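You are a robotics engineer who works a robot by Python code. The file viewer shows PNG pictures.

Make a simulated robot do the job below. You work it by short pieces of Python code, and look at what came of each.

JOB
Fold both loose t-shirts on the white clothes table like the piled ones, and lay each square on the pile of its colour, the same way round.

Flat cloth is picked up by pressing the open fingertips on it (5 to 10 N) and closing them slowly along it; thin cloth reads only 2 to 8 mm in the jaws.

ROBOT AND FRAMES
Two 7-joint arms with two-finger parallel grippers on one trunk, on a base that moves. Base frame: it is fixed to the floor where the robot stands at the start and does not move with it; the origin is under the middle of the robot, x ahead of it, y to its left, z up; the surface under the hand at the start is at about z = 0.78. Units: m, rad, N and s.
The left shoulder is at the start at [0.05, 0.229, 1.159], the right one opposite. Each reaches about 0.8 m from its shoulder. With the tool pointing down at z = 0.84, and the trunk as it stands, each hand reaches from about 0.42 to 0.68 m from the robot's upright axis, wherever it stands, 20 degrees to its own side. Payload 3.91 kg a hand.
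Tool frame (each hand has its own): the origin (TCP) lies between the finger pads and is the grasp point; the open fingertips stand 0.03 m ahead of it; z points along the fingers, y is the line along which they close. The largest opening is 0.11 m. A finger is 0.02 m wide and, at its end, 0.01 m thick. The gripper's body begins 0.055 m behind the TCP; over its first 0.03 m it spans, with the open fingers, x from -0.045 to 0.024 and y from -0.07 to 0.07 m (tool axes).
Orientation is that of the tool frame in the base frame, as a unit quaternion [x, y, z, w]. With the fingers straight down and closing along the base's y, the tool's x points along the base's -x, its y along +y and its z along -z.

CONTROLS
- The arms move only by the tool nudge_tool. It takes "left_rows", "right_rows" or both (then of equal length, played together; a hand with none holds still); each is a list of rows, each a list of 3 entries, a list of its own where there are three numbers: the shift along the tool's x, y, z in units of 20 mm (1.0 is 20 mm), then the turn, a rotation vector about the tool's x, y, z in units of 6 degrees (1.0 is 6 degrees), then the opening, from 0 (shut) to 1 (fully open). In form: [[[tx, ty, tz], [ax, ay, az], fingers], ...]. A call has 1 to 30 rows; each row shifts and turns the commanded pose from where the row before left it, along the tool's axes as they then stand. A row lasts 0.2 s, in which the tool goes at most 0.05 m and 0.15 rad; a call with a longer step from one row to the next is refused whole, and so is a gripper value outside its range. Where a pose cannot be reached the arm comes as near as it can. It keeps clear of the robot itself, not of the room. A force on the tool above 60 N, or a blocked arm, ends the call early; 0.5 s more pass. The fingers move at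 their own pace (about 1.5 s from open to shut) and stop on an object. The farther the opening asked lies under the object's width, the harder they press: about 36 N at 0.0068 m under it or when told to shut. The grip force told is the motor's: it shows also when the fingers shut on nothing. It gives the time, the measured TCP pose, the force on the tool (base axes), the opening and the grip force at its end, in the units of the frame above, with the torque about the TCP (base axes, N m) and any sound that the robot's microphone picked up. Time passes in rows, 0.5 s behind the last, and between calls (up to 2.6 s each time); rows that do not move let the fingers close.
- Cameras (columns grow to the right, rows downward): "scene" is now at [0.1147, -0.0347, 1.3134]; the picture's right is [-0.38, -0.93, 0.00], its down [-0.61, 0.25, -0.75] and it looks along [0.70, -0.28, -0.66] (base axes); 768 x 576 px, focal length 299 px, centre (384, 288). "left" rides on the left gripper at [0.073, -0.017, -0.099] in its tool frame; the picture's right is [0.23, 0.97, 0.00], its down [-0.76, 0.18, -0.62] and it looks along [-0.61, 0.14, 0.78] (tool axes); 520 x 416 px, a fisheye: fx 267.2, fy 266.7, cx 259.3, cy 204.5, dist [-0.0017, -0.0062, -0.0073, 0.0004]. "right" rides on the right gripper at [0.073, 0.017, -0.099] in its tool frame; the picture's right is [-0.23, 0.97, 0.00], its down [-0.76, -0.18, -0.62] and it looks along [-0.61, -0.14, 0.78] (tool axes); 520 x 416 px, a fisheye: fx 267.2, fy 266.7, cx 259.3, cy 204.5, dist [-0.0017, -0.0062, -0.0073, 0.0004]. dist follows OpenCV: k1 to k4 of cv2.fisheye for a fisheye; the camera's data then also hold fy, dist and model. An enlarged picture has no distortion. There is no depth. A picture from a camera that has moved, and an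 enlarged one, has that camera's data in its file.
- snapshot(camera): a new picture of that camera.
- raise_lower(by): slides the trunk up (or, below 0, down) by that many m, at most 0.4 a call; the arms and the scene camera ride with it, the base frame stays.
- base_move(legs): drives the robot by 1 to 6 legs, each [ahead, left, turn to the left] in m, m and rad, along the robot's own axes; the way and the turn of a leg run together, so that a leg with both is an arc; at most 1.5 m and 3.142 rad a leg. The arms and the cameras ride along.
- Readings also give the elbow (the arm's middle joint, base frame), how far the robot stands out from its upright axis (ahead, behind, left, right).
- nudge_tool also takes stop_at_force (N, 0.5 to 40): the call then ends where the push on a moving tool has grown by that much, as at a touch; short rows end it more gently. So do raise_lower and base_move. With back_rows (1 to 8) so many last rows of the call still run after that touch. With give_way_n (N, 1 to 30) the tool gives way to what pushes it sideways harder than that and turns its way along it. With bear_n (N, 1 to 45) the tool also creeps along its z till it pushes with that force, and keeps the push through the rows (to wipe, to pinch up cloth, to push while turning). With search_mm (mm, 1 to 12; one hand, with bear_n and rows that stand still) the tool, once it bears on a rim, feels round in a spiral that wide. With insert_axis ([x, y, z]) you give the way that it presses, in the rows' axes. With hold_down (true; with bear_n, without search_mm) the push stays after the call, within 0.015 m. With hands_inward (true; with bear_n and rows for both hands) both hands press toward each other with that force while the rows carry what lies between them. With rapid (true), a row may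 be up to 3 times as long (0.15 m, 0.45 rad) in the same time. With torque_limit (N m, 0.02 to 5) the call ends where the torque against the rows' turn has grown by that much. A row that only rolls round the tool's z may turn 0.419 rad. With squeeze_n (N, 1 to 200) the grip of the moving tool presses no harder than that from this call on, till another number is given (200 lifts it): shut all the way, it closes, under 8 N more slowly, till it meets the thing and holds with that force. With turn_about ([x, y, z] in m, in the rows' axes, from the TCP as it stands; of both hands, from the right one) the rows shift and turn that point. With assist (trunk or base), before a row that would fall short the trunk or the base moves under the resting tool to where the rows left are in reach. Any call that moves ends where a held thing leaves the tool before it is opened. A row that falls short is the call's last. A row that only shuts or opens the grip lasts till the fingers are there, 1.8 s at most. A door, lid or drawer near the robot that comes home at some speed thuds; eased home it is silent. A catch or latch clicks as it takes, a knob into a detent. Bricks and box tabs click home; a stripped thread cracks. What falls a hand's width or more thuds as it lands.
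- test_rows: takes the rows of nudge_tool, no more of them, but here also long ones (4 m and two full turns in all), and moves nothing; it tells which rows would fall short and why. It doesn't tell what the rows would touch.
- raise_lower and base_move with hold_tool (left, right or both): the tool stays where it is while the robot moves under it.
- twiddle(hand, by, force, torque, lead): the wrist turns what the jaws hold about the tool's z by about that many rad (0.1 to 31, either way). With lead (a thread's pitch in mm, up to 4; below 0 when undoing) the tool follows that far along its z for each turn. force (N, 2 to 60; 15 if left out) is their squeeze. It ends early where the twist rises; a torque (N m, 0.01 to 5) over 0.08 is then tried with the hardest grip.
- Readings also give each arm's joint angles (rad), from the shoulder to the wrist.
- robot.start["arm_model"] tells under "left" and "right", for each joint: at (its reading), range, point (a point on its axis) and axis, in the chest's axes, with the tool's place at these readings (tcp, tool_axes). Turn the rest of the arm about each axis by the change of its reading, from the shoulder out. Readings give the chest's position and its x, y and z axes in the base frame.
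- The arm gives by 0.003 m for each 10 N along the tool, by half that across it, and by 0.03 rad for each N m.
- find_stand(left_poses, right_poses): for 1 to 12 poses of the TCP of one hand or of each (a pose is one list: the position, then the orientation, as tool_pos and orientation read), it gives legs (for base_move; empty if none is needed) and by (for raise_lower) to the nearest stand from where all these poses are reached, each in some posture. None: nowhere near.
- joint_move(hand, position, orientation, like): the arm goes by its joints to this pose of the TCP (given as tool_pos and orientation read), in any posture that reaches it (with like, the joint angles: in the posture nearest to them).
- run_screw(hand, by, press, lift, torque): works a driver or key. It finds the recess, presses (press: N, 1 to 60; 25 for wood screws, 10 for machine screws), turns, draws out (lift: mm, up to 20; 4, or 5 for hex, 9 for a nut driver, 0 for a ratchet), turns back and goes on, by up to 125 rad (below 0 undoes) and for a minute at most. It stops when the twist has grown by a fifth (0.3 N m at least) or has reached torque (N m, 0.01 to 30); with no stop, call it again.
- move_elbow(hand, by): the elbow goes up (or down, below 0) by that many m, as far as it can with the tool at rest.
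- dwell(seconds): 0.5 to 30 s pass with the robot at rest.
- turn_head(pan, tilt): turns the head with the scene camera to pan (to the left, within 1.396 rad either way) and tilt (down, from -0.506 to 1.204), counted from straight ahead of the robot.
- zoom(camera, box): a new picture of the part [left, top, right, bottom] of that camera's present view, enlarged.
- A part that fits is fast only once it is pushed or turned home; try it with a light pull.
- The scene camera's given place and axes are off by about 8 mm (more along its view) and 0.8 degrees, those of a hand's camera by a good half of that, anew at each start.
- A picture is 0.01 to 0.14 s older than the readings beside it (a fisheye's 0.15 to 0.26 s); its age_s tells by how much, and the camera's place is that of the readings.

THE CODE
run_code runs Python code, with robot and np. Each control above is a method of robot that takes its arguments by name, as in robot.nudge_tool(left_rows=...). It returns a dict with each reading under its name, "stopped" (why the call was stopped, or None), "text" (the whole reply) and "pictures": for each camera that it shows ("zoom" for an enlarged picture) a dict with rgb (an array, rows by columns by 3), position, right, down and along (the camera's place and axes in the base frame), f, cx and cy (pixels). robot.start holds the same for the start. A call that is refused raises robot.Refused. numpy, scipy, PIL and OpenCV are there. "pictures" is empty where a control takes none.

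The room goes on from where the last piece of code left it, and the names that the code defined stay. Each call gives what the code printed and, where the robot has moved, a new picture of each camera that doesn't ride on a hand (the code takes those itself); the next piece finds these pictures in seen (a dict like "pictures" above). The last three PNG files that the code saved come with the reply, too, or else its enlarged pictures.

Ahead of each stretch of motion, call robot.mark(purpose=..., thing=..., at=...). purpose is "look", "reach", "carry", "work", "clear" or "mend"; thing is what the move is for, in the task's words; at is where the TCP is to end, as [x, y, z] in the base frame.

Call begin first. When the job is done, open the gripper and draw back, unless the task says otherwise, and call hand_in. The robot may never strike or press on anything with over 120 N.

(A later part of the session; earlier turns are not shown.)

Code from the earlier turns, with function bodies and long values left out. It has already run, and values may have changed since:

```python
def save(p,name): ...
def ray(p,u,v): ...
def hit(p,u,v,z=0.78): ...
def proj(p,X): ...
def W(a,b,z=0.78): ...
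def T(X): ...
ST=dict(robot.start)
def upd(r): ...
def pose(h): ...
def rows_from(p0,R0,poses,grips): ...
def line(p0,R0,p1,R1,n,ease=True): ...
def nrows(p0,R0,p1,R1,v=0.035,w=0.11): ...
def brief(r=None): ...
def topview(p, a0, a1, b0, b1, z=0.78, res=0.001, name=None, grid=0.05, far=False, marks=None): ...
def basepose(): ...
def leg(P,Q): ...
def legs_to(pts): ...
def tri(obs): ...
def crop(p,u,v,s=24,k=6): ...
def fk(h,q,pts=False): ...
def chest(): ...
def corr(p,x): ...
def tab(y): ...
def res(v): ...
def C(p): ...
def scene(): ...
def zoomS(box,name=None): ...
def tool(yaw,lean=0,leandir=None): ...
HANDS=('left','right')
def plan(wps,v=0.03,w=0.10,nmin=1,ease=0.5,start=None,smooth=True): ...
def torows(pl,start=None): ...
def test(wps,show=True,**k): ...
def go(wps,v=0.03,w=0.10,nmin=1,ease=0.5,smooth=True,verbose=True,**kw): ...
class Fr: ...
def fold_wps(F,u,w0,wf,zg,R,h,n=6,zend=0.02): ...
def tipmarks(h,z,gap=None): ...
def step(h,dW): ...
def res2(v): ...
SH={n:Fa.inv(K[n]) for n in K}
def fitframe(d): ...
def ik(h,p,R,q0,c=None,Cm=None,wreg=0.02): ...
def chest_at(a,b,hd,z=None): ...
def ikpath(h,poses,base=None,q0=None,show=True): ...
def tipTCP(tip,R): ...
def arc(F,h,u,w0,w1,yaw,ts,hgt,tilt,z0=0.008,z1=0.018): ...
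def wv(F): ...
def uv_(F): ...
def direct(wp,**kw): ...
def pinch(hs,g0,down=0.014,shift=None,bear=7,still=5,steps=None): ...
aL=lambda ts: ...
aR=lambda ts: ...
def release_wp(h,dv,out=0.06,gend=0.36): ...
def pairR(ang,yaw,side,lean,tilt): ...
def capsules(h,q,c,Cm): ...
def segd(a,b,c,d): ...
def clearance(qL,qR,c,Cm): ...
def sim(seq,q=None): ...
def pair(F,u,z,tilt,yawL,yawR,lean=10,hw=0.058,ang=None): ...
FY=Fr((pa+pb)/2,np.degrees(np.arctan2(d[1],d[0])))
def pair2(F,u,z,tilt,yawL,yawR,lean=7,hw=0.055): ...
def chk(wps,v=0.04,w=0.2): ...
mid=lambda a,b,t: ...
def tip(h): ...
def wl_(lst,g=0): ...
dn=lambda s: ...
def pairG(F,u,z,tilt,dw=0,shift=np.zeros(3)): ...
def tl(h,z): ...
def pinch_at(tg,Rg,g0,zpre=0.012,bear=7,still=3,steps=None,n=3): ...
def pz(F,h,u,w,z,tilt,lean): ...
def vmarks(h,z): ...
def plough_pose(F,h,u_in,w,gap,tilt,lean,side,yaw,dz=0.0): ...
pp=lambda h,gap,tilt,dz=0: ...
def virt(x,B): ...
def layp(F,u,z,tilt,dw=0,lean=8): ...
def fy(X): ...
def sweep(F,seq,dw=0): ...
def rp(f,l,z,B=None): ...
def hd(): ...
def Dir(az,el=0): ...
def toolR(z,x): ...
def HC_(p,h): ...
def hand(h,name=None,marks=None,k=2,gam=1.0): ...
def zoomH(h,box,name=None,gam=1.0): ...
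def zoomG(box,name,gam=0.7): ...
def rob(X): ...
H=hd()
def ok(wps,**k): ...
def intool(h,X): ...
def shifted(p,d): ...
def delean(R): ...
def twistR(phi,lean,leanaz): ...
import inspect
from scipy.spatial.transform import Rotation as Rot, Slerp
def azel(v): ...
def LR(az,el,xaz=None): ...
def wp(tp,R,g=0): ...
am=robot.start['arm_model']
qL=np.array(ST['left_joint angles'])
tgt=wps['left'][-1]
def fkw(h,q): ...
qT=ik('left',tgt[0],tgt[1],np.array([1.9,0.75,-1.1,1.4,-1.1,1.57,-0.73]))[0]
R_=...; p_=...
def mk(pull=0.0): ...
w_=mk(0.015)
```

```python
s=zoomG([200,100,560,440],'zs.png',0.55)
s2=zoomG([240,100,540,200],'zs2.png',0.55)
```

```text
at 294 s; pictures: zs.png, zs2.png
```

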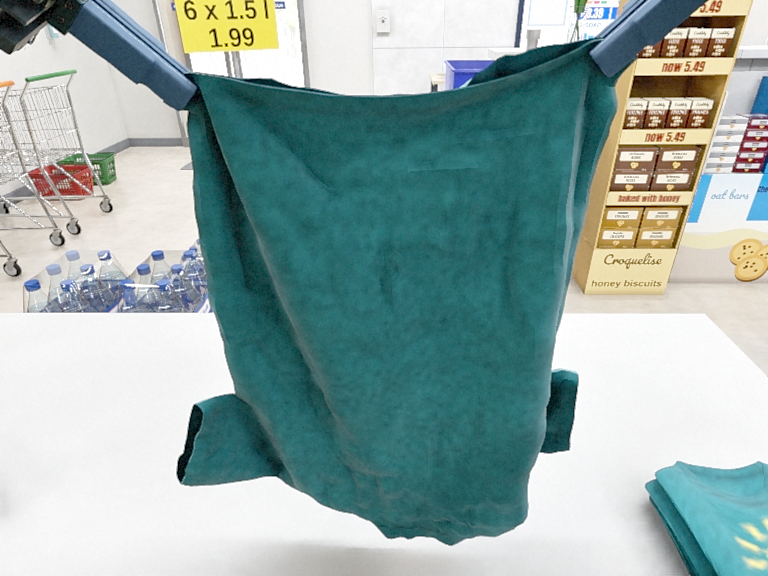

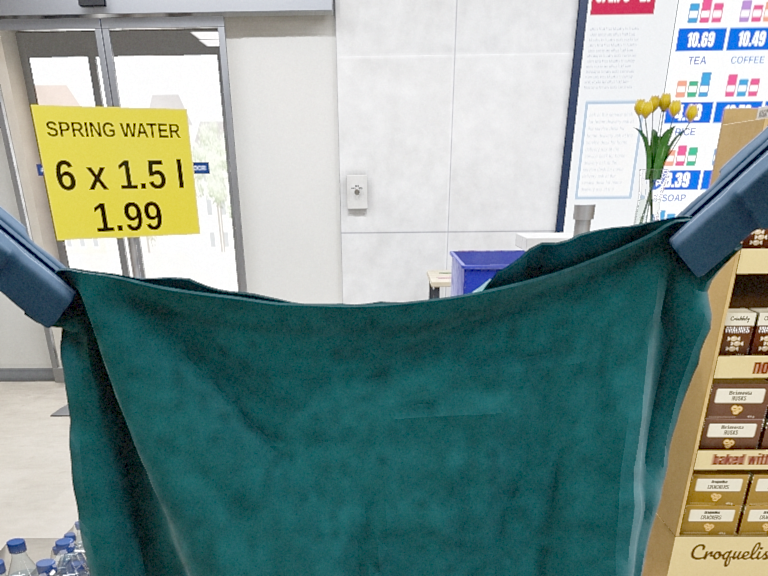

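```python
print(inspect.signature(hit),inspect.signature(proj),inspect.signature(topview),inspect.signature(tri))
print(type(s), s.keys() if hasattr(s,'keys') else None)
for nm,px,zs in [('Lcuff sh',(181,484),(0.93,0.95,0.97)),('Lcuff arm',(195,405),(1.0,1.02,1.04)),('Rcuff sh',(570,450),(0.93,0.95,0.97)),('Rcuff arm',(577,373),(1.0,1.02,1.04)),('neckL',(388,538),(0.83,0.85)),('neckR',(452,544),(0.83,0.85)),('Rshoulder',(525,525),(0.86,0.88))]:
    print(nm,[np.round(rob(hit(s,px[0],px[1],z)),3).tolist() for z in zs])
print(SH)
```

```text
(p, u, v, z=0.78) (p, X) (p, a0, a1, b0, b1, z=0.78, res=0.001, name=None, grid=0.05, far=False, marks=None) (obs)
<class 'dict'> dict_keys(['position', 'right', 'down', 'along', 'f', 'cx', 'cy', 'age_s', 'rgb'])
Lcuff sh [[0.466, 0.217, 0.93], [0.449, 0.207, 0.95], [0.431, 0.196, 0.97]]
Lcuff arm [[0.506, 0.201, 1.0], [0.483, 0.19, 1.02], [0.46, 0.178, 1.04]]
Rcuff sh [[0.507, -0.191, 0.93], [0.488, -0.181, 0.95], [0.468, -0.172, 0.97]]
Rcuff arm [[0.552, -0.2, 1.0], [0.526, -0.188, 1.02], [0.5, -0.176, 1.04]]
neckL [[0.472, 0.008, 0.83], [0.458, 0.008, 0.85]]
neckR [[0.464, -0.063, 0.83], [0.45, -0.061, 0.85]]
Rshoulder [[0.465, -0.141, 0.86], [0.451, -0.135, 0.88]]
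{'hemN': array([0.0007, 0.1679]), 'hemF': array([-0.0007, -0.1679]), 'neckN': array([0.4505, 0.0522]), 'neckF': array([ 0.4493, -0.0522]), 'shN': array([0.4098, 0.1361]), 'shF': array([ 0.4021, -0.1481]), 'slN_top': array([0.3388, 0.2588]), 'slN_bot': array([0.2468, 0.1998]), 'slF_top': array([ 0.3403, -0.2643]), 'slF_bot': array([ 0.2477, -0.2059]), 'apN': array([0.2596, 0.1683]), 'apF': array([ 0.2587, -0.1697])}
at 294 s; pictures: none, as the robot has not moved
```

```python
UP=np.array([0,0,1.])
def hemR(h,tdir,lam,rho=0,psi=0):
    et=Dir(tdir); eh=Dir(tdir-90); inw=-eh if h=='right' else eh
    l=np.radians(lam)
    z=-UP*np.cos(l)+inw*np.sin(l); x=inw*np.cos(l)+UP*np.sin(l)
    R=toolR(z,x)
    Rr=Rot.from_rotvec(eh*np.radians(rho))
    if (Rr.apply(-UP)@et)*rho>0: Rr=Rr.inv()
    return Rot.from_rotvec(UP*np.radians(psi))*Rr*R
def hemP(a,b,z,tdir,lamL,lamR,rhoL=0,rhoR=0,d=0.29,psiL=0,psiR=0,g=0):
    eh=Dir(tdir-90); m=W(a,b,z); o={}
    for h,sg,lam,rho,psi in [('left',-1,lamL,rhoL,psiL),('right',1,lamR,rhoR,psiR)]:
        R=hemR(h,tdir,lam,rho,psi); o[h]=(tipTCP(m+sg*eh*d/2,R),R,g)
    return o
def simq(seq,q=None,n=6,show=False):
    """seq: list of (B,{h:(p,R,g)}) -> worst err, min clearance, q"""
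    q={h:np.array(ST[h+'_joint angles']) for h in HANDS} if q is None else {h:q[h].copy() for h in HANDS}
    out=[]
    for B,ps in seq:
        c,Cm=chest_at(*B)
        e={};
        for h in HANDS:
            if h not in ps: e[h]=0; continue
            o=fk(h,q[h]); p0=c+Cm@o[0]; R0=Rot.from_matrix(Cm@o[1]); w=0
            sl=Slerp([0,1],Rot.concatenate([R0,ps[h][1]]))
            for s in np.linspace(0,1,n+1)[1:]:
                q[h],er,an=ik(h,p0+(ps[h][0]-p0)*s,sl(s),q[h],c,Cm); w=max(w,er+an*0.002)
            e[h]=w
        cl=clearance(q['left'],q['right'],c,Cm)
        out.append((round(e['left'],3),round(e['right'],3),round(float(cl),2)))
        if show: print(out[-1],np.round(q['left'],2),np.round(q['right'],2))
    return out,q
for hdg in [205,215,225]:
  for lamL,lamR in [(35,20),(25,10),(40,0)]:
    B=(1.46,0,hdg)
    seq=[(B,hemP(0.96,-0.18,1.28,(hdg+270)/2,(lamL+45)/2,(lamR+45)/2))]
    for bb,z in [(0.0,1.25),(-0.07,1.18),(-0.14,1.1),(-0.21,1.0),(-0.28,0.92),(-0.33,0.85),(-0.38,0.81)]:
        seq.append((B,hemP(0.935,bb,z,270,lamL,lamR)))
    o,q=simq(seq,n=3); print(hdg,lamL,lamR,[tuple(float(v) for v in x) for x in o])
```

```text
Traceback (most recent call last):
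  File "code97", line 39, in <module>
    o,q=simq(seq,n=3); print(hdg,lamL,lamR,[tuple(float(v) for v in x) for x in o])
        ~~~~^^^^^^^^^
  File "code97", line 30, in simq
    out.append((round(e['left'],3),round(e['right'],3),round(float(cl),2)))
                                                             ~~~~~^^^^
TypeError: float() argument must be a string or a real number, not 'tuple'
at 294 s; pictures: none, as the robot has not moved
```

```python
c,Cm=chest(); print(clearance(np.array(ST['left_joint angles']),np.array(ST['right_joint angles']),c,Cm)); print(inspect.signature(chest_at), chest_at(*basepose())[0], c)
def simq(seq,q=None,n=6,show=False):
    q={h:np.array(ST[h+'_joint angles']) for h in HANDS} if q is None else {h:q[h].copy() for h in HANDS}
    out=[]
    for B,ps in seq:
        c,Cm=chest_at(*B)
        e={};
        for h in HANDS:
            if h not in ps: e[h]=0; continue
            o=fk(h,q[h]); p0=c+Cm@o[0]; R0=Rot.from_matrix(Cm@o[1]); w=0
            sl=Slerp([0,1],Rot.concatenate([R0,ps[h][1]]))
            for s in np.linspace(0,1,n+1)[1:]:
                q[h],er,an=ik(h,p0+(ps[h][0]-p0)*s,sl(s),q[h],c,Cm); w=max(w,er+an*0.002)
            e[h]=w
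        cl=clearance(q['left'],q['right'],c,Cm)[0]
        out.append((round(float(e['left']),3),round(float(e['right']),3),round(float(cl),2)))
        if show: print(out[-1],np.round(q['left'],2),np.round(q['right'],2))
    return out,q
for hdg in [205,215,225]:
  for lamL,lamR in [(35,20),(25,10),(40,0)]:
    B=(1.46,0,hdg)
    seq=[(B,hemP(0.96,-0.18,1.28,(hdg+270)/2,(lamL+45)/2,(lamR+45)/2))]
    for bb,z in [(0.0,1.25),(-0.07,1.18),(-0.14,1.1),(-0.21,1.0),(-0.28,0.92),(-0.33,0.85),(-0.38,0.81)]:
        seq.append((B,hemP(0.935,bb,z,270,lamL,lamR)))
    o,q=simq(seq,n=3); print(hdg,lamL,lamR,o)
```

```text
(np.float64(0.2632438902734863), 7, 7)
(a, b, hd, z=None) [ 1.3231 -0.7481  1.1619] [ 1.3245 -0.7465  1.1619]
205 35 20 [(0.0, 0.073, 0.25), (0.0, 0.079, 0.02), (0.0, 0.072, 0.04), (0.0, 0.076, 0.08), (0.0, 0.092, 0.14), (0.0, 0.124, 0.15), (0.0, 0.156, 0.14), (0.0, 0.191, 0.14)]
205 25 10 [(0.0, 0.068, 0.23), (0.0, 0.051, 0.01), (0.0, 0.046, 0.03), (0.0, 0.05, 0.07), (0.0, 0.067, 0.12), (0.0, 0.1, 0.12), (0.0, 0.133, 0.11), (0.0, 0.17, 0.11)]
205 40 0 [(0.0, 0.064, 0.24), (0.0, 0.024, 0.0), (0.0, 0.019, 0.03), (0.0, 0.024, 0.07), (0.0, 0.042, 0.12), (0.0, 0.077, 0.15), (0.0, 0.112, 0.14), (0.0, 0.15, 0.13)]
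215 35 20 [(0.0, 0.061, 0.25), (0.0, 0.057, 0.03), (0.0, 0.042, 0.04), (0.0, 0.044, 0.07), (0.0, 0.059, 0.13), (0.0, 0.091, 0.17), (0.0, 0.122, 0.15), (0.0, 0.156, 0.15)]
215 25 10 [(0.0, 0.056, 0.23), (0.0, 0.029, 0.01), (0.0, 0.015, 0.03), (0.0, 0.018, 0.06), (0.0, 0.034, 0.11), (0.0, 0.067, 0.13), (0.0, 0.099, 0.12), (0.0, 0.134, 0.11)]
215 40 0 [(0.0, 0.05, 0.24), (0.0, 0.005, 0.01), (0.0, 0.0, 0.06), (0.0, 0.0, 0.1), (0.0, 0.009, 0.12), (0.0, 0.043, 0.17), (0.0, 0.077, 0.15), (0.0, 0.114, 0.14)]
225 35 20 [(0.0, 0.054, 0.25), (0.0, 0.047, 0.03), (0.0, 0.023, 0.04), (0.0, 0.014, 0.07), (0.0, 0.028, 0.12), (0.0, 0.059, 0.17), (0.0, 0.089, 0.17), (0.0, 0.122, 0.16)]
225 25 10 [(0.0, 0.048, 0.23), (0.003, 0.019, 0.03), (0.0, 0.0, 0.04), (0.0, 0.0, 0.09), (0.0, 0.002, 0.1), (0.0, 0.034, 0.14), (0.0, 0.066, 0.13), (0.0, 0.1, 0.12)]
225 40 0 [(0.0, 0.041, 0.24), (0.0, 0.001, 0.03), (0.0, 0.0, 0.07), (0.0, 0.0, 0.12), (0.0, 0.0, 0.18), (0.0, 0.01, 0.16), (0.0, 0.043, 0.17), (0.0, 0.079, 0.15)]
at 294 s; pictures: none, as the robot has not moved
```

```python
for hdg in [215,225,232]:
  for lamR,rhoR in [(0,-15),(-10,0),(-10,-15),(-20,0),(-20,-15)]:
    B=(1.46,0,hdg); lamL=40
    seq=[(B,hemP(0.98,-0.22,1.28,(hdg+270)/2,43,(lamR+45)/2))]
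    for bb,z,k in [(-0.07,1.25,0.3),(-0.14,1.16,0.5),(-0.21,1.05,0.7),(-0.28,0.94,1),(-0.33,0.86,1),(-0.38,0.81,1)]:
        seq.append((B,hemP(0.93,bb,z,270,lamL,lamR*k,0,rhoR*k)))
    o,q=simq(seq,n=3); print(hdg,lamR,rhoR,[(a+b,c_) for a,b,c_ in o])
```

```text
215 0 -15 [(0.048, 0.24), (0.013, 0.04), (0.0, 0.08), (0.0, 0.14), (0.017, 0.18), (0.049, 0.17), (0.087, 0.16)]
215 -10 0 [(0.042, 0.23), (0.01, 0.03), (0.0, 0.07), (0.0, 0.1), (0.023, 0.15), (0.058, 0.14), (0.098, 0.13)]
215 -10 -15 [(0.042, 0.23), (0.005, 0.03), (0.0, 0.11), (0.0, 0.18), (0.0, 0.18), (0.026, 0.16), (0.067, 0.15)]
215 -20 0 [(0.036, 0.22), (0.003, 0.03), (0.0, 0.1), (0.0, 0.15), (0.001, 0.13), (0.039, 0.14), (0.081, 0.13)]
215 -20 -15 [(0.036, 0.22), (0.0, 0.04), (0.0, 0.13), (0.0, 0.17), (0.0, 0.16), (0.007, 0.16), (0.05, 0.14)]
225 0 -15 [(0.037, 0.25), (0.001, 0.06), (0.0, 0.11), (0.0, 0.18), (0.0, 0.2), (0.015, 0.19), (0.051, 0.17)]
225 -10 0 [(0.031, 0.23), (0.0, 0.05), (0.0, 0.11), (0.0, 0.17), (0.0, 0.17), (0.023, 0.16), (0.062, 0.14)]
225 -10 -15 [(0.031, 0.23), (0.0, 0.06), (0.0, 0.12), (0.0, 0.18), (0.0, 0.18), (0.0, 0.18), (0.03, 0.16)]
225 -20 0 [(0.024, 0.22), (0.0, 0.06), (0.0, 0.11), (0.0, 0.17), (0.0, 0.16), (0.004, 0.14), (0.045, 0.14)]
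225 -20 -15 [(0.024, 0.22), (0.0, 0.07), (0.0, 0.13), (0.0, 0.17), (0.0, 0.16), (0.0, 0.16), (0.012, 0.16)]
232 0 -15 [(0.034, 0.25), (0.0, 0.06), (0.0, 0.11), (0.0, 0.18), (0.0, 0.2), (0.0, 0.2), (0.028, 0.18)]
232 -10 0 [(0.026, 0.24), (0.0, 0.06), (0.0, 0.1), (0.0, 0.17), (0.0, 0.17), (0.001, 0.16), (0.039, 0.15)]
232 -10 -15 [(0.026, 0.24), (0.0, 0.07), (0.0, 0.12), (0.0, 0.18), (0.0, 0.18), (0.0, 0.18), (0.006, 0.17)]
232 -20 0 [(0.019, 0.23), (0.0, 0.07), (0.0, 0.11), (0.0, 0.17), (0.0, 0.16), (0.0, 0.16), (0.021, 0.15)]
232 -20 -15 [(0.019, 0.23), (0.0, 0.07), (0.0, 0.12), (0.0, 0.17), (0.0, 0.16), (0.0, 0.16), (0.0, 0.16)]
at 294 s; pictures: none, as the robot has not moved
```

```python
DZ={'left':0.004,'right':-0.006}
def hemP(a,b,z,tdir,lamL,lamR,rhoL=0,rhoR=0,d=0.288,psiL=0,psiR=0,g=0):
    eh=Dir(tdir-90); m=W(a,b,z); o={}
    for h,sg,lam,rho,psi in [('left',-1,lamL,rhoL,psiL),('right',1,lamR,rhoR,psiR)]:
        R=hemR(h,tdir,lam,rho,psi); o[h]=(tipTCP(m+sg*eh*d/2+UP*DZ[h],R),R,g)
    return o
def tow(seq): return {h:[s[h] for s in seq] for h in seq[0]}
B1=(1.46,0.10,225)
S1=[hemP(1.03,-0.15,1.285,245,43,27,d=0.284),hemP(0.97,-0.07,1.275,260,40,12,0,-3,d=0.286),hemP(0.935,-0.03,1.262,270,38,2,0,-5)]
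S2=[hemP(0.935,-0.06,1.20,270,38,0,3,-6),hemP(0.935,-0.13,1.08,270,38,-4,8,-8)]
B2=(1.46,-0.06,225)
S3=[hemP(0.935,-0.34,0.96,270,38,-6,12,-10),hemP(0.935,-0.38,0.85,270,38,-10,15,-12)]
B3=(1.46,-0.26,225)
S4=[hemP(0.935,-0.595,0.80,270,38,-12,15,-14)]
o,q=simq([(B1,s) for s in S1+S2],show=True,n=4)
o,q=simq([(B2,s) for s in S3],q=q,show=True,n=4)
o,q=simq([(B3,s) for s in S4],q=q,show=True,n=4)
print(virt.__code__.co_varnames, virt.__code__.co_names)
def vw(seq,B): return {h:[virt(s[h],B) for s in seq] for h in seq[0]}
x=vw(S1+S2,B1); y=vw(S3,B2); z_=vw(S4,B3)
allw={h:x[h]+y[h]+z_[h] for h in HANDS}
print(ok(x)); print(ok(allw))
print('yellow pile',T(FY(0,0,0)),T(FY(0.2,0.1,0)),T(FY(0.2,-0.1,0)),T(FY(0,0.1,0)),T(FY(0,-0.1,0)))
```

```text
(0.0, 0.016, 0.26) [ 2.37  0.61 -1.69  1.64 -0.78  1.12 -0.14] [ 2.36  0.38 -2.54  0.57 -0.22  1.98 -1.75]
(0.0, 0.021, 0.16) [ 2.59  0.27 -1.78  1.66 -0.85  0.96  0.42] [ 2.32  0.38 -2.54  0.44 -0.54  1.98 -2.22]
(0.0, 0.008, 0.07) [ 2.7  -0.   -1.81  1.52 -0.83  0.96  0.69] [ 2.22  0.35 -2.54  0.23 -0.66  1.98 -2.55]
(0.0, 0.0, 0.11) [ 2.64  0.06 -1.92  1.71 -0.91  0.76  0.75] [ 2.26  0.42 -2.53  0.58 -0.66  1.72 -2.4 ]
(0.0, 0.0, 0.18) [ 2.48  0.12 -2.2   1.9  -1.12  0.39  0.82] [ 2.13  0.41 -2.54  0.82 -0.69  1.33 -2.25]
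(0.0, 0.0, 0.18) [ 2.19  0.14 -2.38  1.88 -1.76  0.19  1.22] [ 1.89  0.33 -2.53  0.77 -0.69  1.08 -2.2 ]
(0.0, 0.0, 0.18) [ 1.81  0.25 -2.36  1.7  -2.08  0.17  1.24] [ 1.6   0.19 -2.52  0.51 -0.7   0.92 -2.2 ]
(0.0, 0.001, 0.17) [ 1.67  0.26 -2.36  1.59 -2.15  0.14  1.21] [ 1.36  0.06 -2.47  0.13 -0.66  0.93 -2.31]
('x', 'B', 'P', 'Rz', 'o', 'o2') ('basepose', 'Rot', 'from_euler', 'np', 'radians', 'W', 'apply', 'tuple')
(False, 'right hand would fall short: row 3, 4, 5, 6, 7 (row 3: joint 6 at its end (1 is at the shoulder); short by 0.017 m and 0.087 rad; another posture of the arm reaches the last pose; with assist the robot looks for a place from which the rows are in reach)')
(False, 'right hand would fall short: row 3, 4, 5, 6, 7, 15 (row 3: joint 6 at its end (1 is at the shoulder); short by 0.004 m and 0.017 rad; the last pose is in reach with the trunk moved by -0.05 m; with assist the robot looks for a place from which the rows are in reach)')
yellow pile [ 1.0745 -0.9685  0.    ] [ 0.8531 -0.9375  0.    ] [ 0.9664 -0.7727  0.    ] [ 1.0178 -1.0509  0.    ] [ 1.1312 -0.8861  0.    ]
at 294 s; pictures: scene
```

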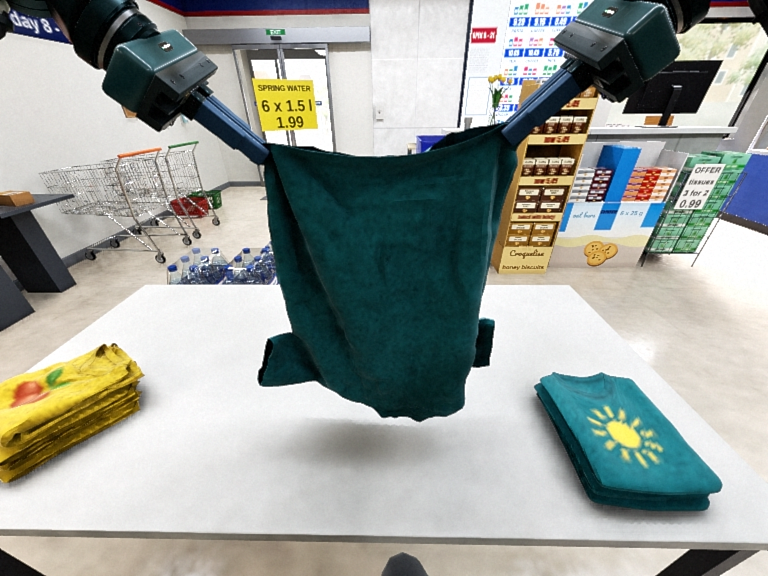

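```python
def mkS(l0,r0,a0=0.94,b0=-0.04):
    S1=[hemP(1.05,-0.17,1.28,243,43,22,0,-8,d=0.285),hemP(0.985,-0.09,1.268,259,40,(l0+22)/2-3,0,r0,d=0.289),hemP(a0,b0,1.258,270,38,l0,0,r0,d=0.291)]
    S2=[hemP(0.938,b0-0.03,1.20,270,38,min(l0,-4),3,r0,d=0.291),hemP(0.935,b0-0.10,1.08,270,38,min(l0,-6),8,r0,d=0.291)]
    return S1,S2
for l0,r0 in [(0,-12),(-5,-12),(-8,-8),(0,-20),(-10,-15)]:
    S1,S2=mkS(l0,r0)
    o,q=simq([(B1,s) for s in S1+S2],n=4); print(l0,r0,o,ok(vw(S1+S2,B1)))
```

```text
0 -12 [(0.0, 0.0, 0.26), (0.0, 0.0, 0.22), (0.0, 0.0, 0.12), (0.0, 0.0, 0.16), (0.0, 0.0, 0.18)] (True, 'every row is in reach')
-5 -12 [(0.0, 0.0, 0.26), (0.0, 0.0, 0.21), (0.0, 0.0, 0.14), (0.0, 0.0, 0.16), (0.0, 0.0, 0.18)] (True, 'every row is in reach')
-8 -8 [(0.0, 0.0, 0.26), (0.0, 0.0, 0.21), (0.0, 0.0, 0.13), (0.0, 0.0, 0.15), (0.0, 0.0, 0.18)] (True, 'every row is in reach')
0 -20 [(0.0, 0.0, 0.26), (0.0, 0.0, 0.22), (0.0, 0.0, 0.15), (0.0, 0.0, 0.18), (0.0, 0.0, 0.19)] (True, 'every row is in reach')
-10 -15 [(0.0, 0.0, 0.26), (0.0, 0.0, 0.21), (0.0, 0.0, 0.16), (0.0, 0.0, 0.17), (0.0, 0.0, 0.18)] (True, 'every row is in reach')
at 294 s; pictures: scene
```

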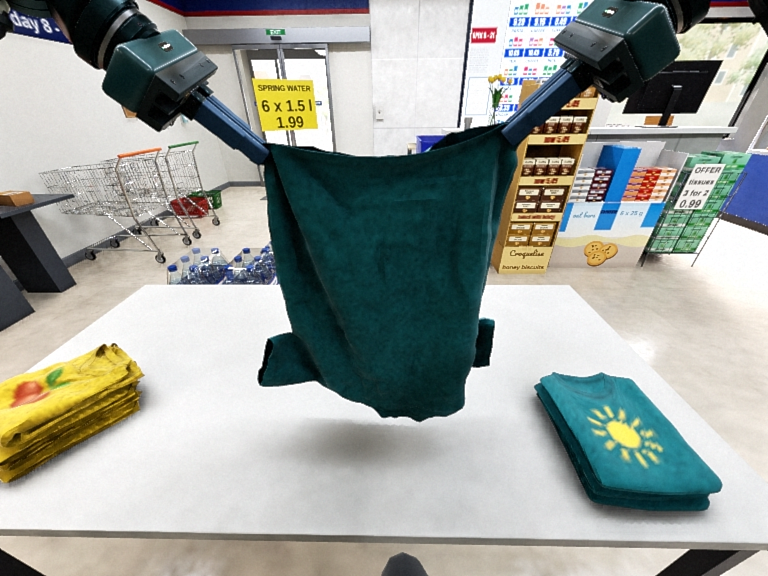

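```python
S1,S2=mkS(0,-12)
robot.mark(purpose='carry',thing='teal t-shirt, to lay it face down on the table',at=[float(x) for x in S1[-1]['left'][0]])
r=robot.base_move(legs=legs_to([B1])); upd(r); brief(r); print(r['stopped'], basepose())
r=robot.turn_head(pan=-0.42,tilt=0.72); upd(r)
t=ok(tow(S1)); print(t)
if t[0] and not r['stopped']:
    go(tow(S1),v=0.028,w=0.09)
p=hand('left','hl.png',gam=0.7); p=hand('right','hr.png',gam=0.7)
```

```text
left T [ 1.2283 -0.3642  1.3115] F [0.3, 1.3, -1.6] gap 0.0026 grip 35.6 q [2.218, 0.813, -1.613, 1.401, -0.794, 1.365, -0.876] elb [ 1.6087 -0.3749  1.2979]
right T [ 1.003  -0.1385  1.3218] F [-0.4, 0.1, -0.4] gap 0.0026 grip 35.9 q [1.789, 0.656, -0.864, 1.37, -1.241, 1.684, -0.672] elb [0.9659 0.1801 1.2299]
t 298.0 base [1.4635 0.1016] hd -134.9 chest z 1.162 out [0.54, 0.3, 0.5, 0.48] head [0.0, 0.548]
None [ 1.4635  0.1016 -2.355 ]
(True, 'every row is in reach')
left T [ 1.1036 -0.0399  1.2855] F [0.8, 0.7, -1.2] gap 0.0026 grip 36.4 q [2.674, 0.038, -1.805, 1.567, -0.874, 0.953, 0.703] elb [ 1.4811 -0.1926  1.437 ]
right T [ 0.795  -0.0334  1.2817] F [-0.2, 0.4, 0.0] gap 0.0026 grip 36.1 q [2.154, 0.527, -1.677, 0.476, -1.34, 1.957, -2.34] elb [1.0012 0.1623 1.3139]
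t 303.3 base [1.4634 0.1017] hd -134.9 chest z 1.1624 out [0.61, 0.3, 0.3, 0.44] head [-0.422, 0.721]
err {'left': ([-0.0003, 0.0001, -0.0001], np.float64(0.3)), 'right': ([0.0005, 0.0004, 0.0004], np.float64(0.2))}
at 305 s; pictures: scene, hl.png, hr.png
```

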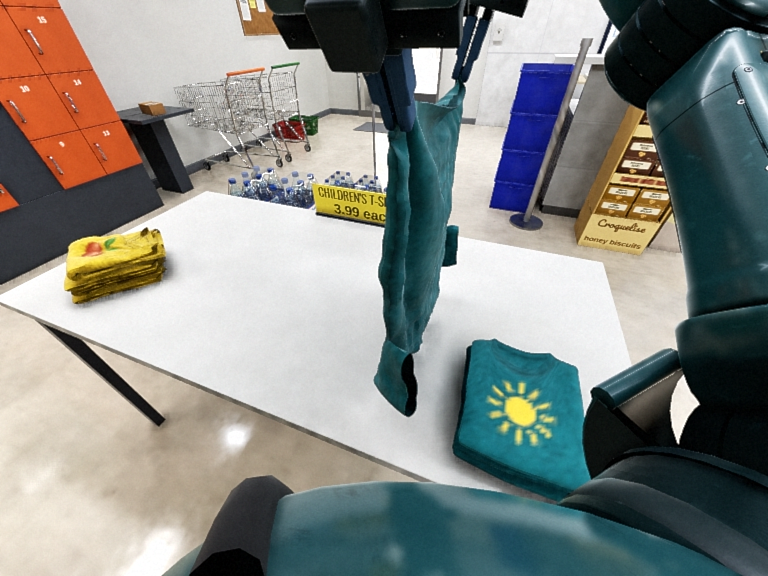

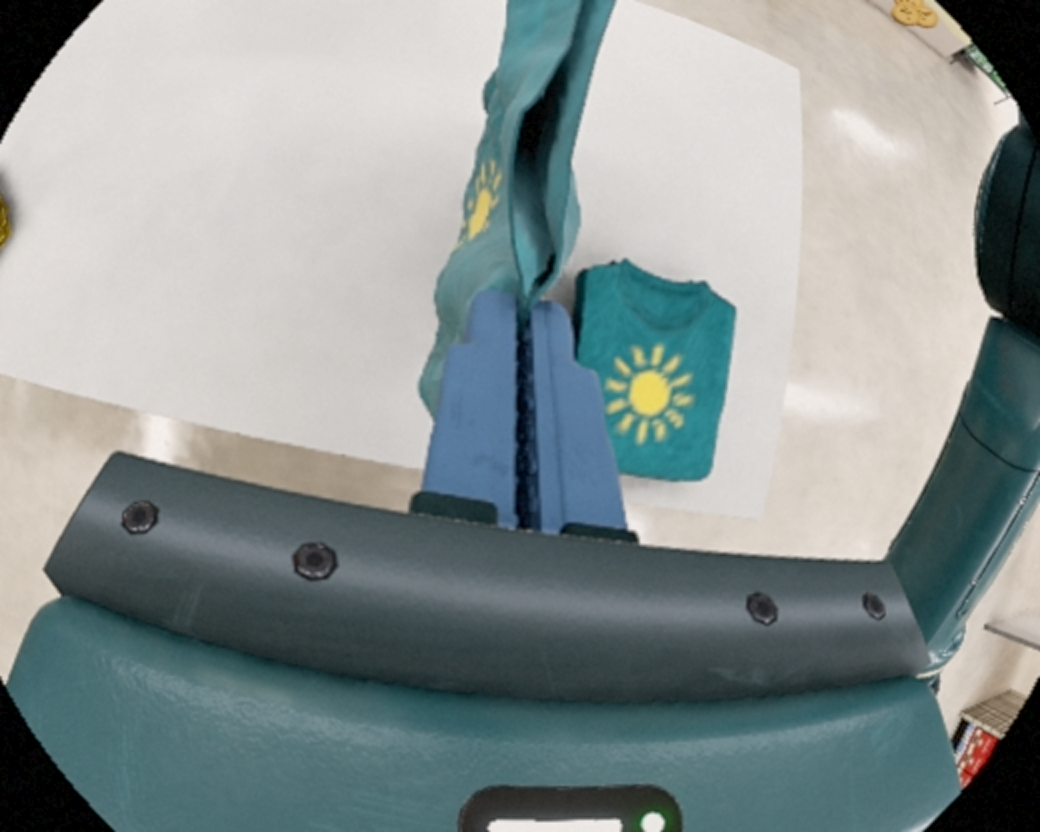

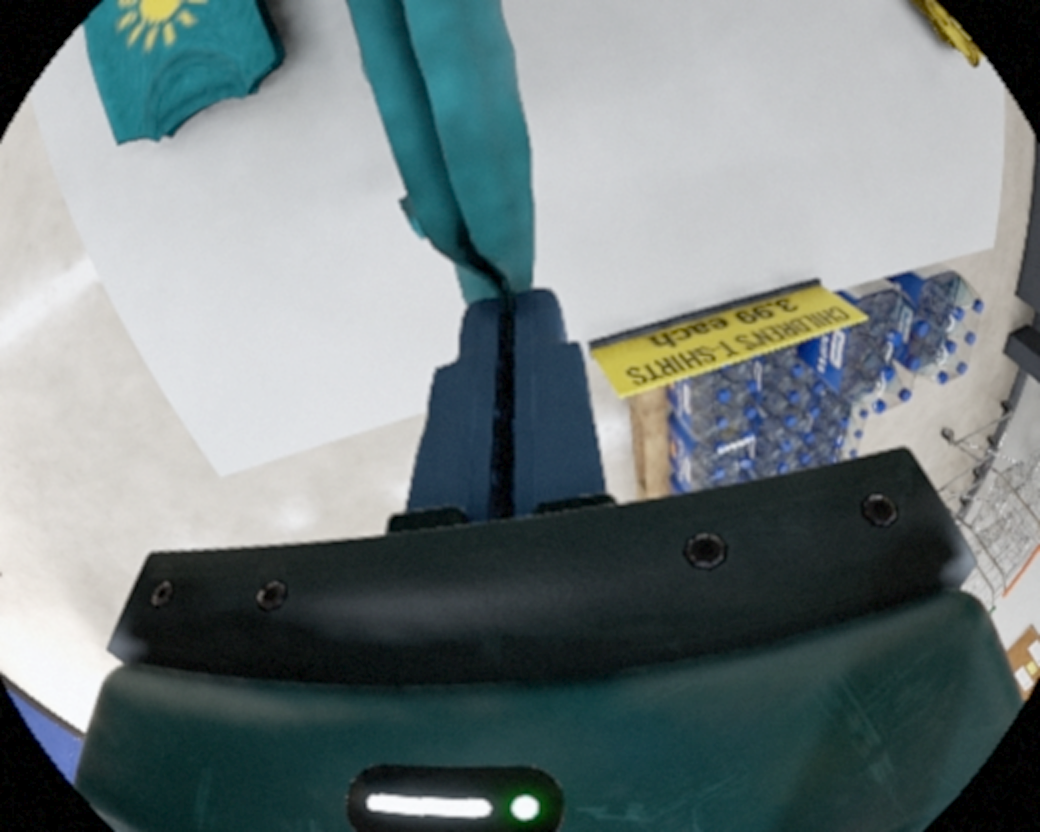

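```python
S2=[hemP(0.938,-0.065,1.225,270,38,-2,2,-12,d=0.291),hemP(0.935,-0.125,1.15,270,38,-4,6,-11,d=0.291),hemP(0.933,-0.175,1.06,270,38,-6,10,-9,d=0.291),hemP(0.933,-0.19,0.97,270,38,-8,12,-8,d=0.291),hemP(0.933,-0.19,0.915,270,38,-10,14,-8,d=0.291)]
t=ok(tow(S2)); print(t); chk(tow(S2))
if t[0]:
    robot.mark(purpose='work',thing='lay the teal t-shirt face down on the table',at=[float(x) for x in S2[-1]['left'][0]])
    go(tow(S2),v=0.028,w=0.09)
s=zoomG([230,200,560,460],'zs.png',0.7)
```

```text
(True, 'every row is in reach')
clearance [0.13 0.15 0.16 0.18 0.19 0.18 0.18 0.18 0.18 0.18] ikerr 0.0 {'left': [1.98, 0.23, -2.32, 1.82, -1.92, 0.25, 1.22], 'right': [1.58, 0.39, -1.79, 0.69, -1.49, 1.23, -2.04]}
left T [ 1.0986 -0.1968  0.9425] F [0.5, 1.4, -1.0] gap 0.0026 grip 36.1 q [1.962, 0.258, -2.278, 1.831, -1.895, 0.298, 1.171] elb [ 1.4315 -0.3435  1.2651]
right T [ 0.7932 -0.1855  0.9373] F [-0.2, 0.2, -0.2] gap 0.0026 grip 36.0 q [1.569, 0.391, -1.765, 0.686, -1.51, 1.248, -2.044] elb [0.9857 0.0915 1.157 ]
t 309.2 base [1.4634 0.1018] hd -134.9 chest z 1.1616 out [0.72, 0.3, 0.36, 0.39] head [-0.422, 0.721]
err {'left': ([0.0016, -0.0011, 0.0006], np.float64(0.5)), 'right': ([0.0005, 0.0003, -0.001], np.float64(0.3))}
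at 310 s; pictures: scene, zs.png
```

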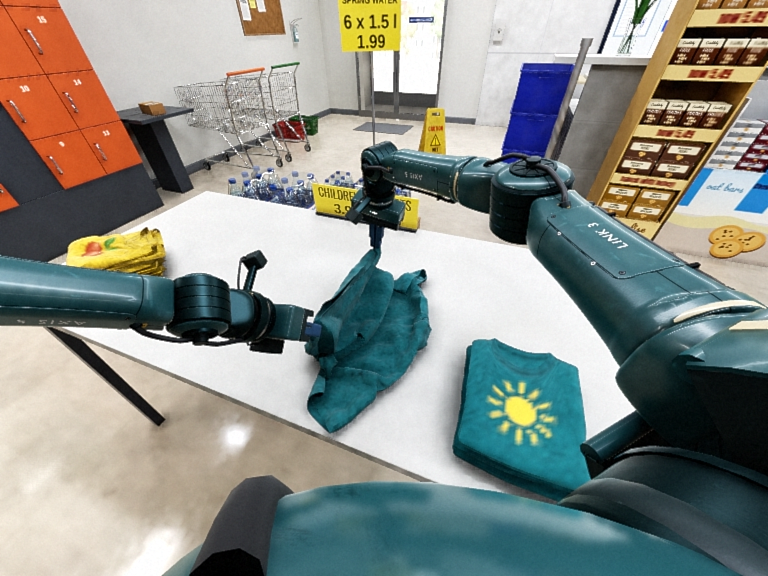

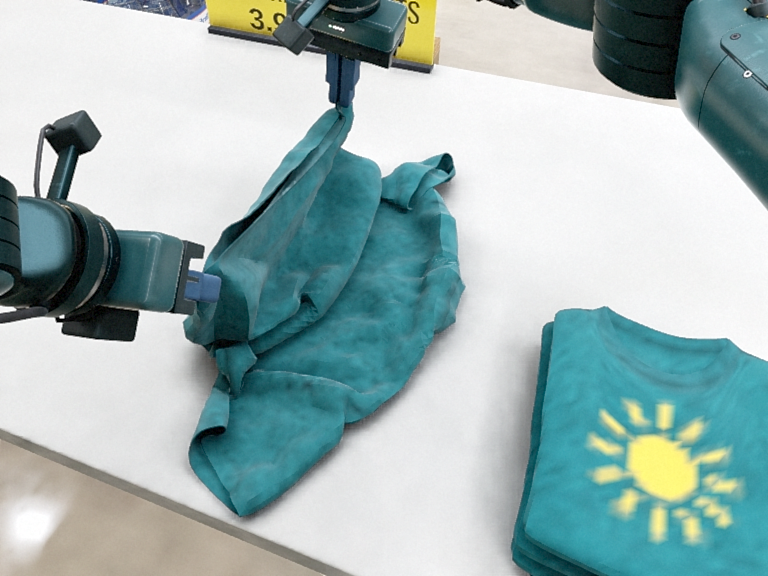

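```python
B2=(1.462,-0.258,225)
robot.mark(purpose='work',thing='draw the teal t-shirt out flat by its hem',at=[float(x) for x in pose('left')[0]+W(0,-0.36,0)-W(0,0,0)])
r=robot.base_move(legs=legs_to([B2])); upd(r); brief(r); print(r['stopped'], basepose())
s=zoomG([300,200,700,500],'zs.png',0.7)
p=hand('right','hr.png',gam=0.7)
```

```text
left T [ 1.0987 -0.5515  0.9426] F [-0.1, 1.1, -1.1] gap 0.0026 grip 35.7 q [1.963, 0.257, -2.279, 1.831, -1.892, 0.297, 1.168] elb [ 1.43   -0.6983  1.2658]
right T [ 0.793  -0.5402  0.9378] F [-0.2, 0.6, -0.2] gap 0.0026 grip 35.9 q [1.569, 0.391, -1.765, 0.688, -1.51, 1.248, -2.044] elb [ 0.9864 -0.2625  1.1569]
t 312.7 base [ 1.4628 -0.2541] hd -135.3 chest z 1.1614 out [0.72, 0.3, 0.36, 0.39] head [-0.422, 0.721]
None [ 1.4628 -0.2541 -2.361 ]
at 314 s; pictures: scene, zs.png, hr.png
```

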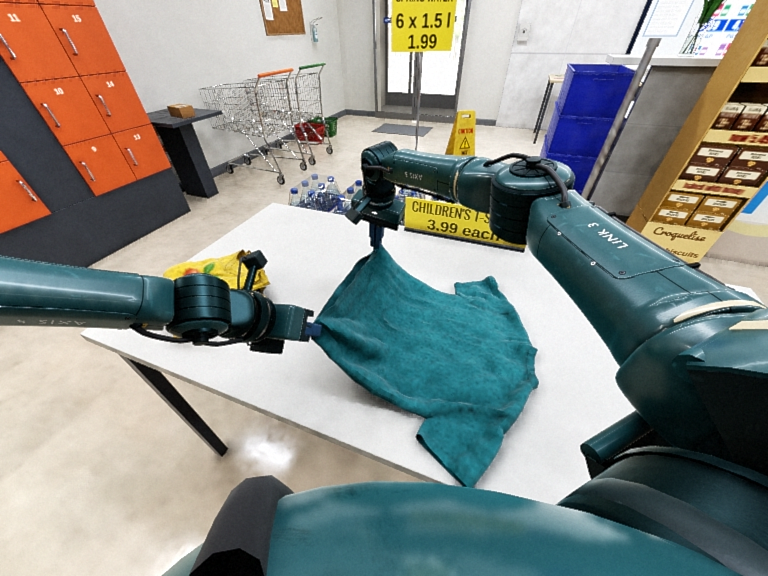

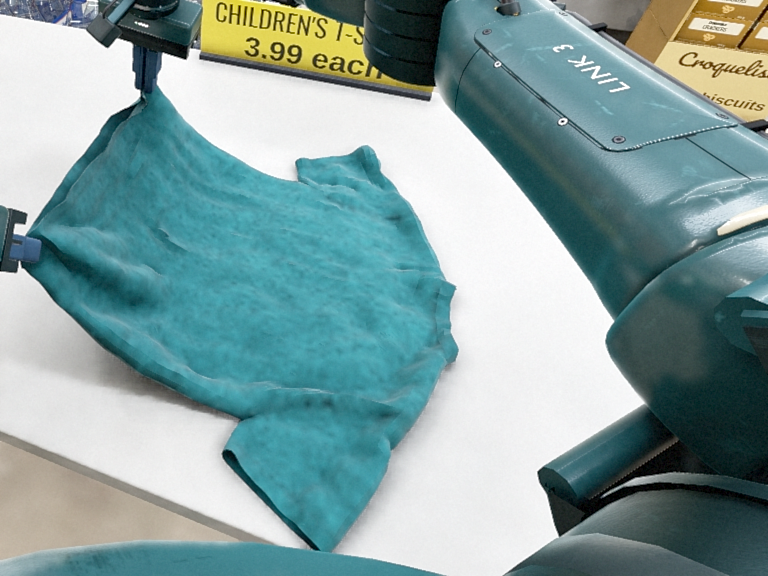

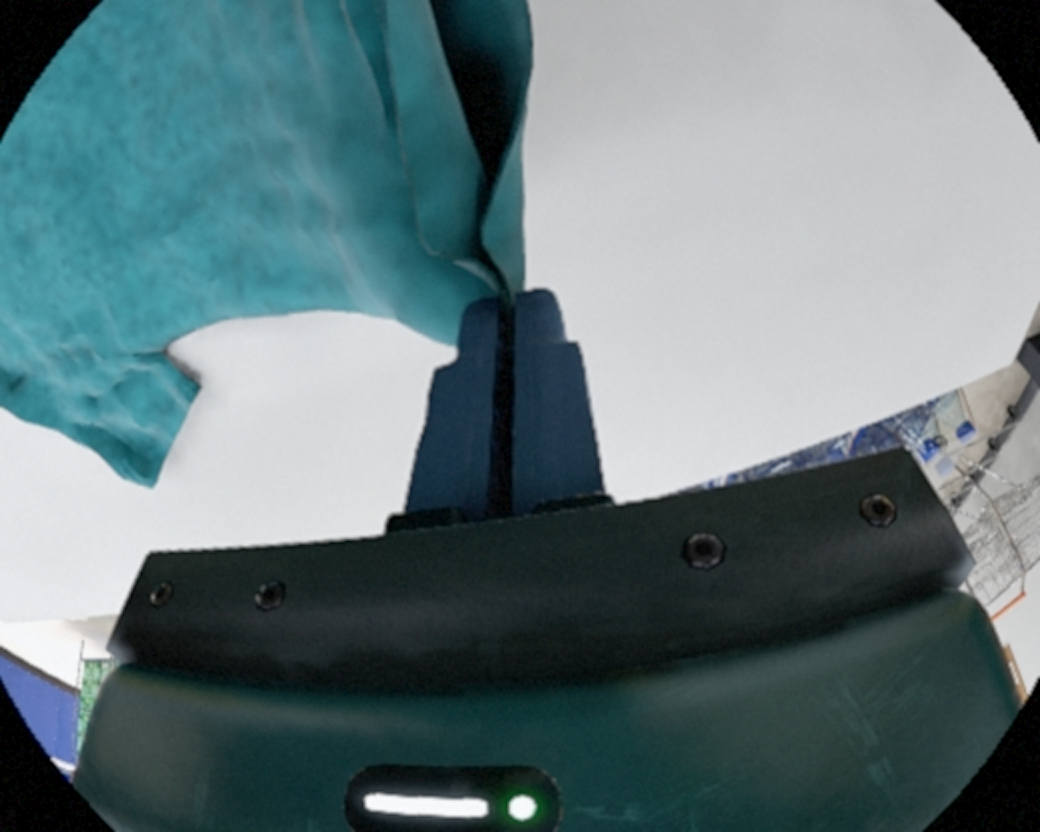

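```python
s=scene()
topview(s,0.6,1.25,-0.8,0.05,z=0.785,res=0.001,name='tv.png',far=True)
for h in HANDS: print(h,np.round(T(tip(h)),3))
for rho in [-8,-12]:
    S4=[hemP(0.932,-0.568,0.86,270,36,-11,16,rho,d=0.291),hemP(0.932,-0.583,0.815,270,34,-12,18,rho,d=0.291),hemP(0.932,-0.589,0.792,270,33,-12,20,rho,d=0.291)]
    print(ok(tow(S4))); chk(tow(S4))
```

```text
left [ 1.08  -0.546  0.92 ]
right [ 0.788 -0.544  0.909]
(False, 'right hand would fall short: row 2, 3 (row 2: the arm is stretched; short by 0.017 m and 0.0 rad; the last pose is in reach with the trunk moved by -0.15 m; with assist the robot looks for a place from which the rows are in reach)')
clearance [0.18 0.17 0.16 0.16] ikerr 0.0131 {'left': [1.52, 0.34, -2.13, 1.47, -1.34, 0.34, 0.28], 'right': [1.32, 0.06, -1.81, 0.13, -1.43, 1.0, -2.24]}
(False, 'right hand would fall short: row 3 (row 3: joint 4 at its end (1 is at the shoulder); short by 0.029 m and 0.0 rad; the last pose is in reach with the trunk moved by -0.05 m; with assist the robot looks for a place from which the rows are in reach)')
clearance [0.18 0.17 0.17 0.16] ikerr 0.0076 {'left': [1.52, 0.34, -2.13, 1.47, -1.34, 0.34, 0.28], 'right': [1.31, 0.08, -1.75, 0.13, -1.43, 0.96, -2.27]}
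at 314 s; pictures: scene, tv.png
```

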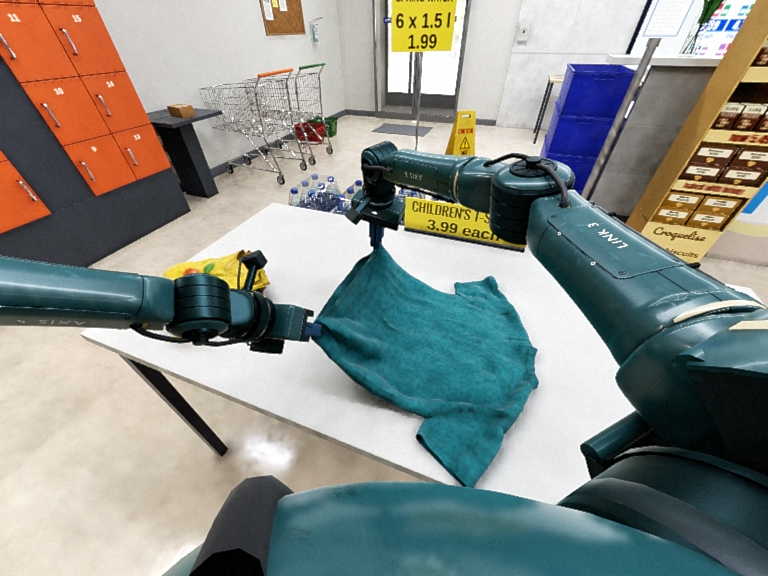

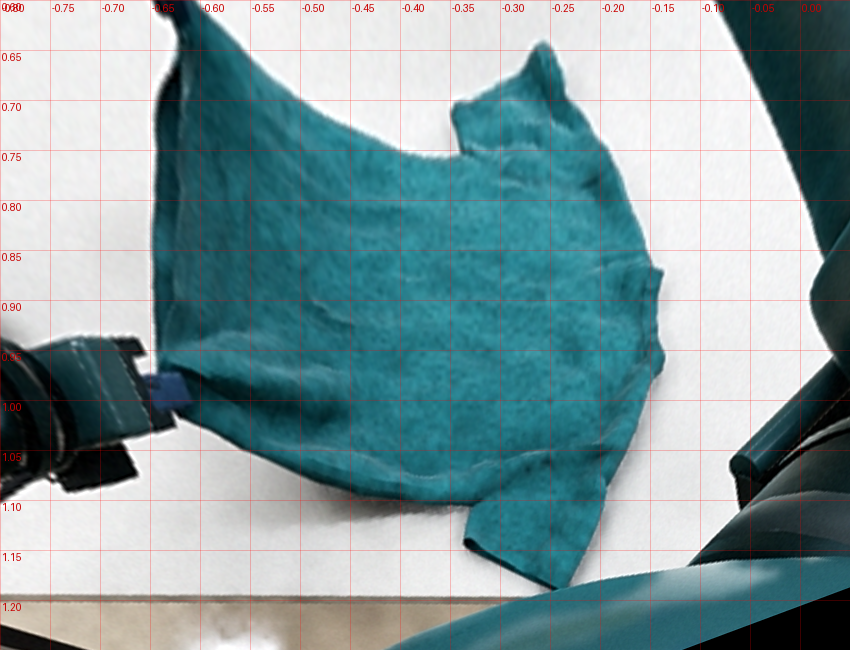

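```python
def mkS4(lam,rho,bb=-0.587):
    return [hemP(0.934,-0.566,0.862,270,36,(lam-10)/2-2,16,(rho-8)/2-2,d=0.291),hemP(0.934,bb+0.007,0.818,270,34,lam+1,18,rho+1,d=0.291),hemP(0.934,bb,0.793,270,33,lam,20,rho,d=0.291)]
for lam,rho in [(-16,-15),(-20,-15),(-24,-12),(-22,-18),(-28,-10)]:
    S4=mkS4(lam,rho); print(lam,rho,ok(tow(S4))[1][:120]); chk(tow(S4))
```

```text
-16 -15 every row is in reach
clearance [0.17 0.17 0.16 0.16] ikerr 0.0 {'left': [1.53, 0.34, -2.15, 1.49, -1.35, 0.32, 0.3], 'right': [1.32, 0.21, -1.76, 0.41, -1.57, 0.89, -2.06]}
-20 -15 every row is in reach
clearance [0.17 0.16 0.16 0.16] ikerr 0.0 {'left': [1.53, 0.34, -2.15, 1.49, -1.35, 0.32, 0.3], 'right': [1.34, 0.25, -1.83, 0.56, -1.67, 0.84, -1.88]}
-24 -12 every row is in reach
clearance [0.17 0.16 0.15 0.15] ikerr 0.0 {'left': [1.53, 0.34, -2.15, 1.49, -1.35, 0.32, 0.3], 'right': [1.35, 0.22, -1.89, 0.56, -1.76, 0.86, -1.78]}
-22 -18 every row is in reach
clearance [0.17 0.16 0.16 0.15] ikerr 0.0 {'left': [1.53, 0.34, -2.15, 1.49, -1.35, 0.32, 0.3], 'right': [1.35, 0.32, -1.85, 0.69, -1.76, 0.78, -1.74]}
-28 -10 every row is in reach
clearance [0.17 0.15 0.14 0.14] ikerr 0.0 {'left': [1.53, 0.34, -2.15, 1.49, -1.35, 0.32, 0.3], 'right': [1.36, 0.2, -1.94, 0.58, -1.84, 0.88, -1.68]}
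at 314 s; pictures: scene
```

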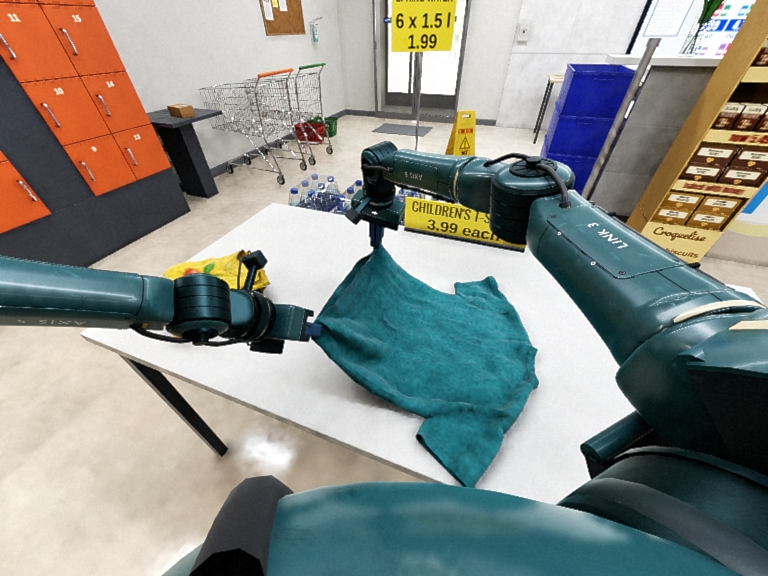

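```python
lam,rho=-19,-15
S4=[hemP(0.934,-0.566,0.864,270,36,-16,16,-13,d=0.291),hemP(0.934,-0.580,0.822,270,34,lam+1,18,rho+1,d=0.292),hemP(0.934,-0.588,0.798,270,33,lam,20,rho,d=0.293)]
t=ok(tow(S4)); print(t)
if t[0]:
    robot.mark(purpose='work',thing='lay the hem of the teal t-shirt down',at=[float(x) for x in S4[-1]['left'][0]])
    go(tow(S4),v=0.022,w=0.08)
s=zoomG([250,220,580,500],'zs.png',0.7)
p=hand('right','hr.png',gam=0.7); p=hand('left','hl.png',gam=0.7)
```

```text
(True, 'every row is in reach')
left T [ 1.0971 -0.5968  0.8265] F [0.2, 0.8, -0.9] gap 0.0026 grip 36.2 q [1.513, 0.368, -2.091, 1.508, -1.419, 0.372, 0.344] elb [ 1.4461 -0.7277  1.1311]
right T [ 0.798  -0.5807  0.8194] F [0.0, 0.3, 0.0] gap 0.0026 grip 36.0 q [1.354, 0.258, -1.815, 0.55, -1.646, 0.864, -1.915] elb [ 1.0126 -0.2933  1.0889]
t 315.9 base [ 1.4628 -0.2545] hd -135.3 chest z 1.1584 out [0.73, 0.3, 0.4, 0.35] head [-0.422, 0.721]
err {'left': ([0.0003, -0.0002, 0.0009], np.float64(0.2)), 'right': ([0.0007, -0.0, 0.0], np.float64(0.2))}
at 316 s; pictures: scene, zs.png, hr.png, hl.png
```

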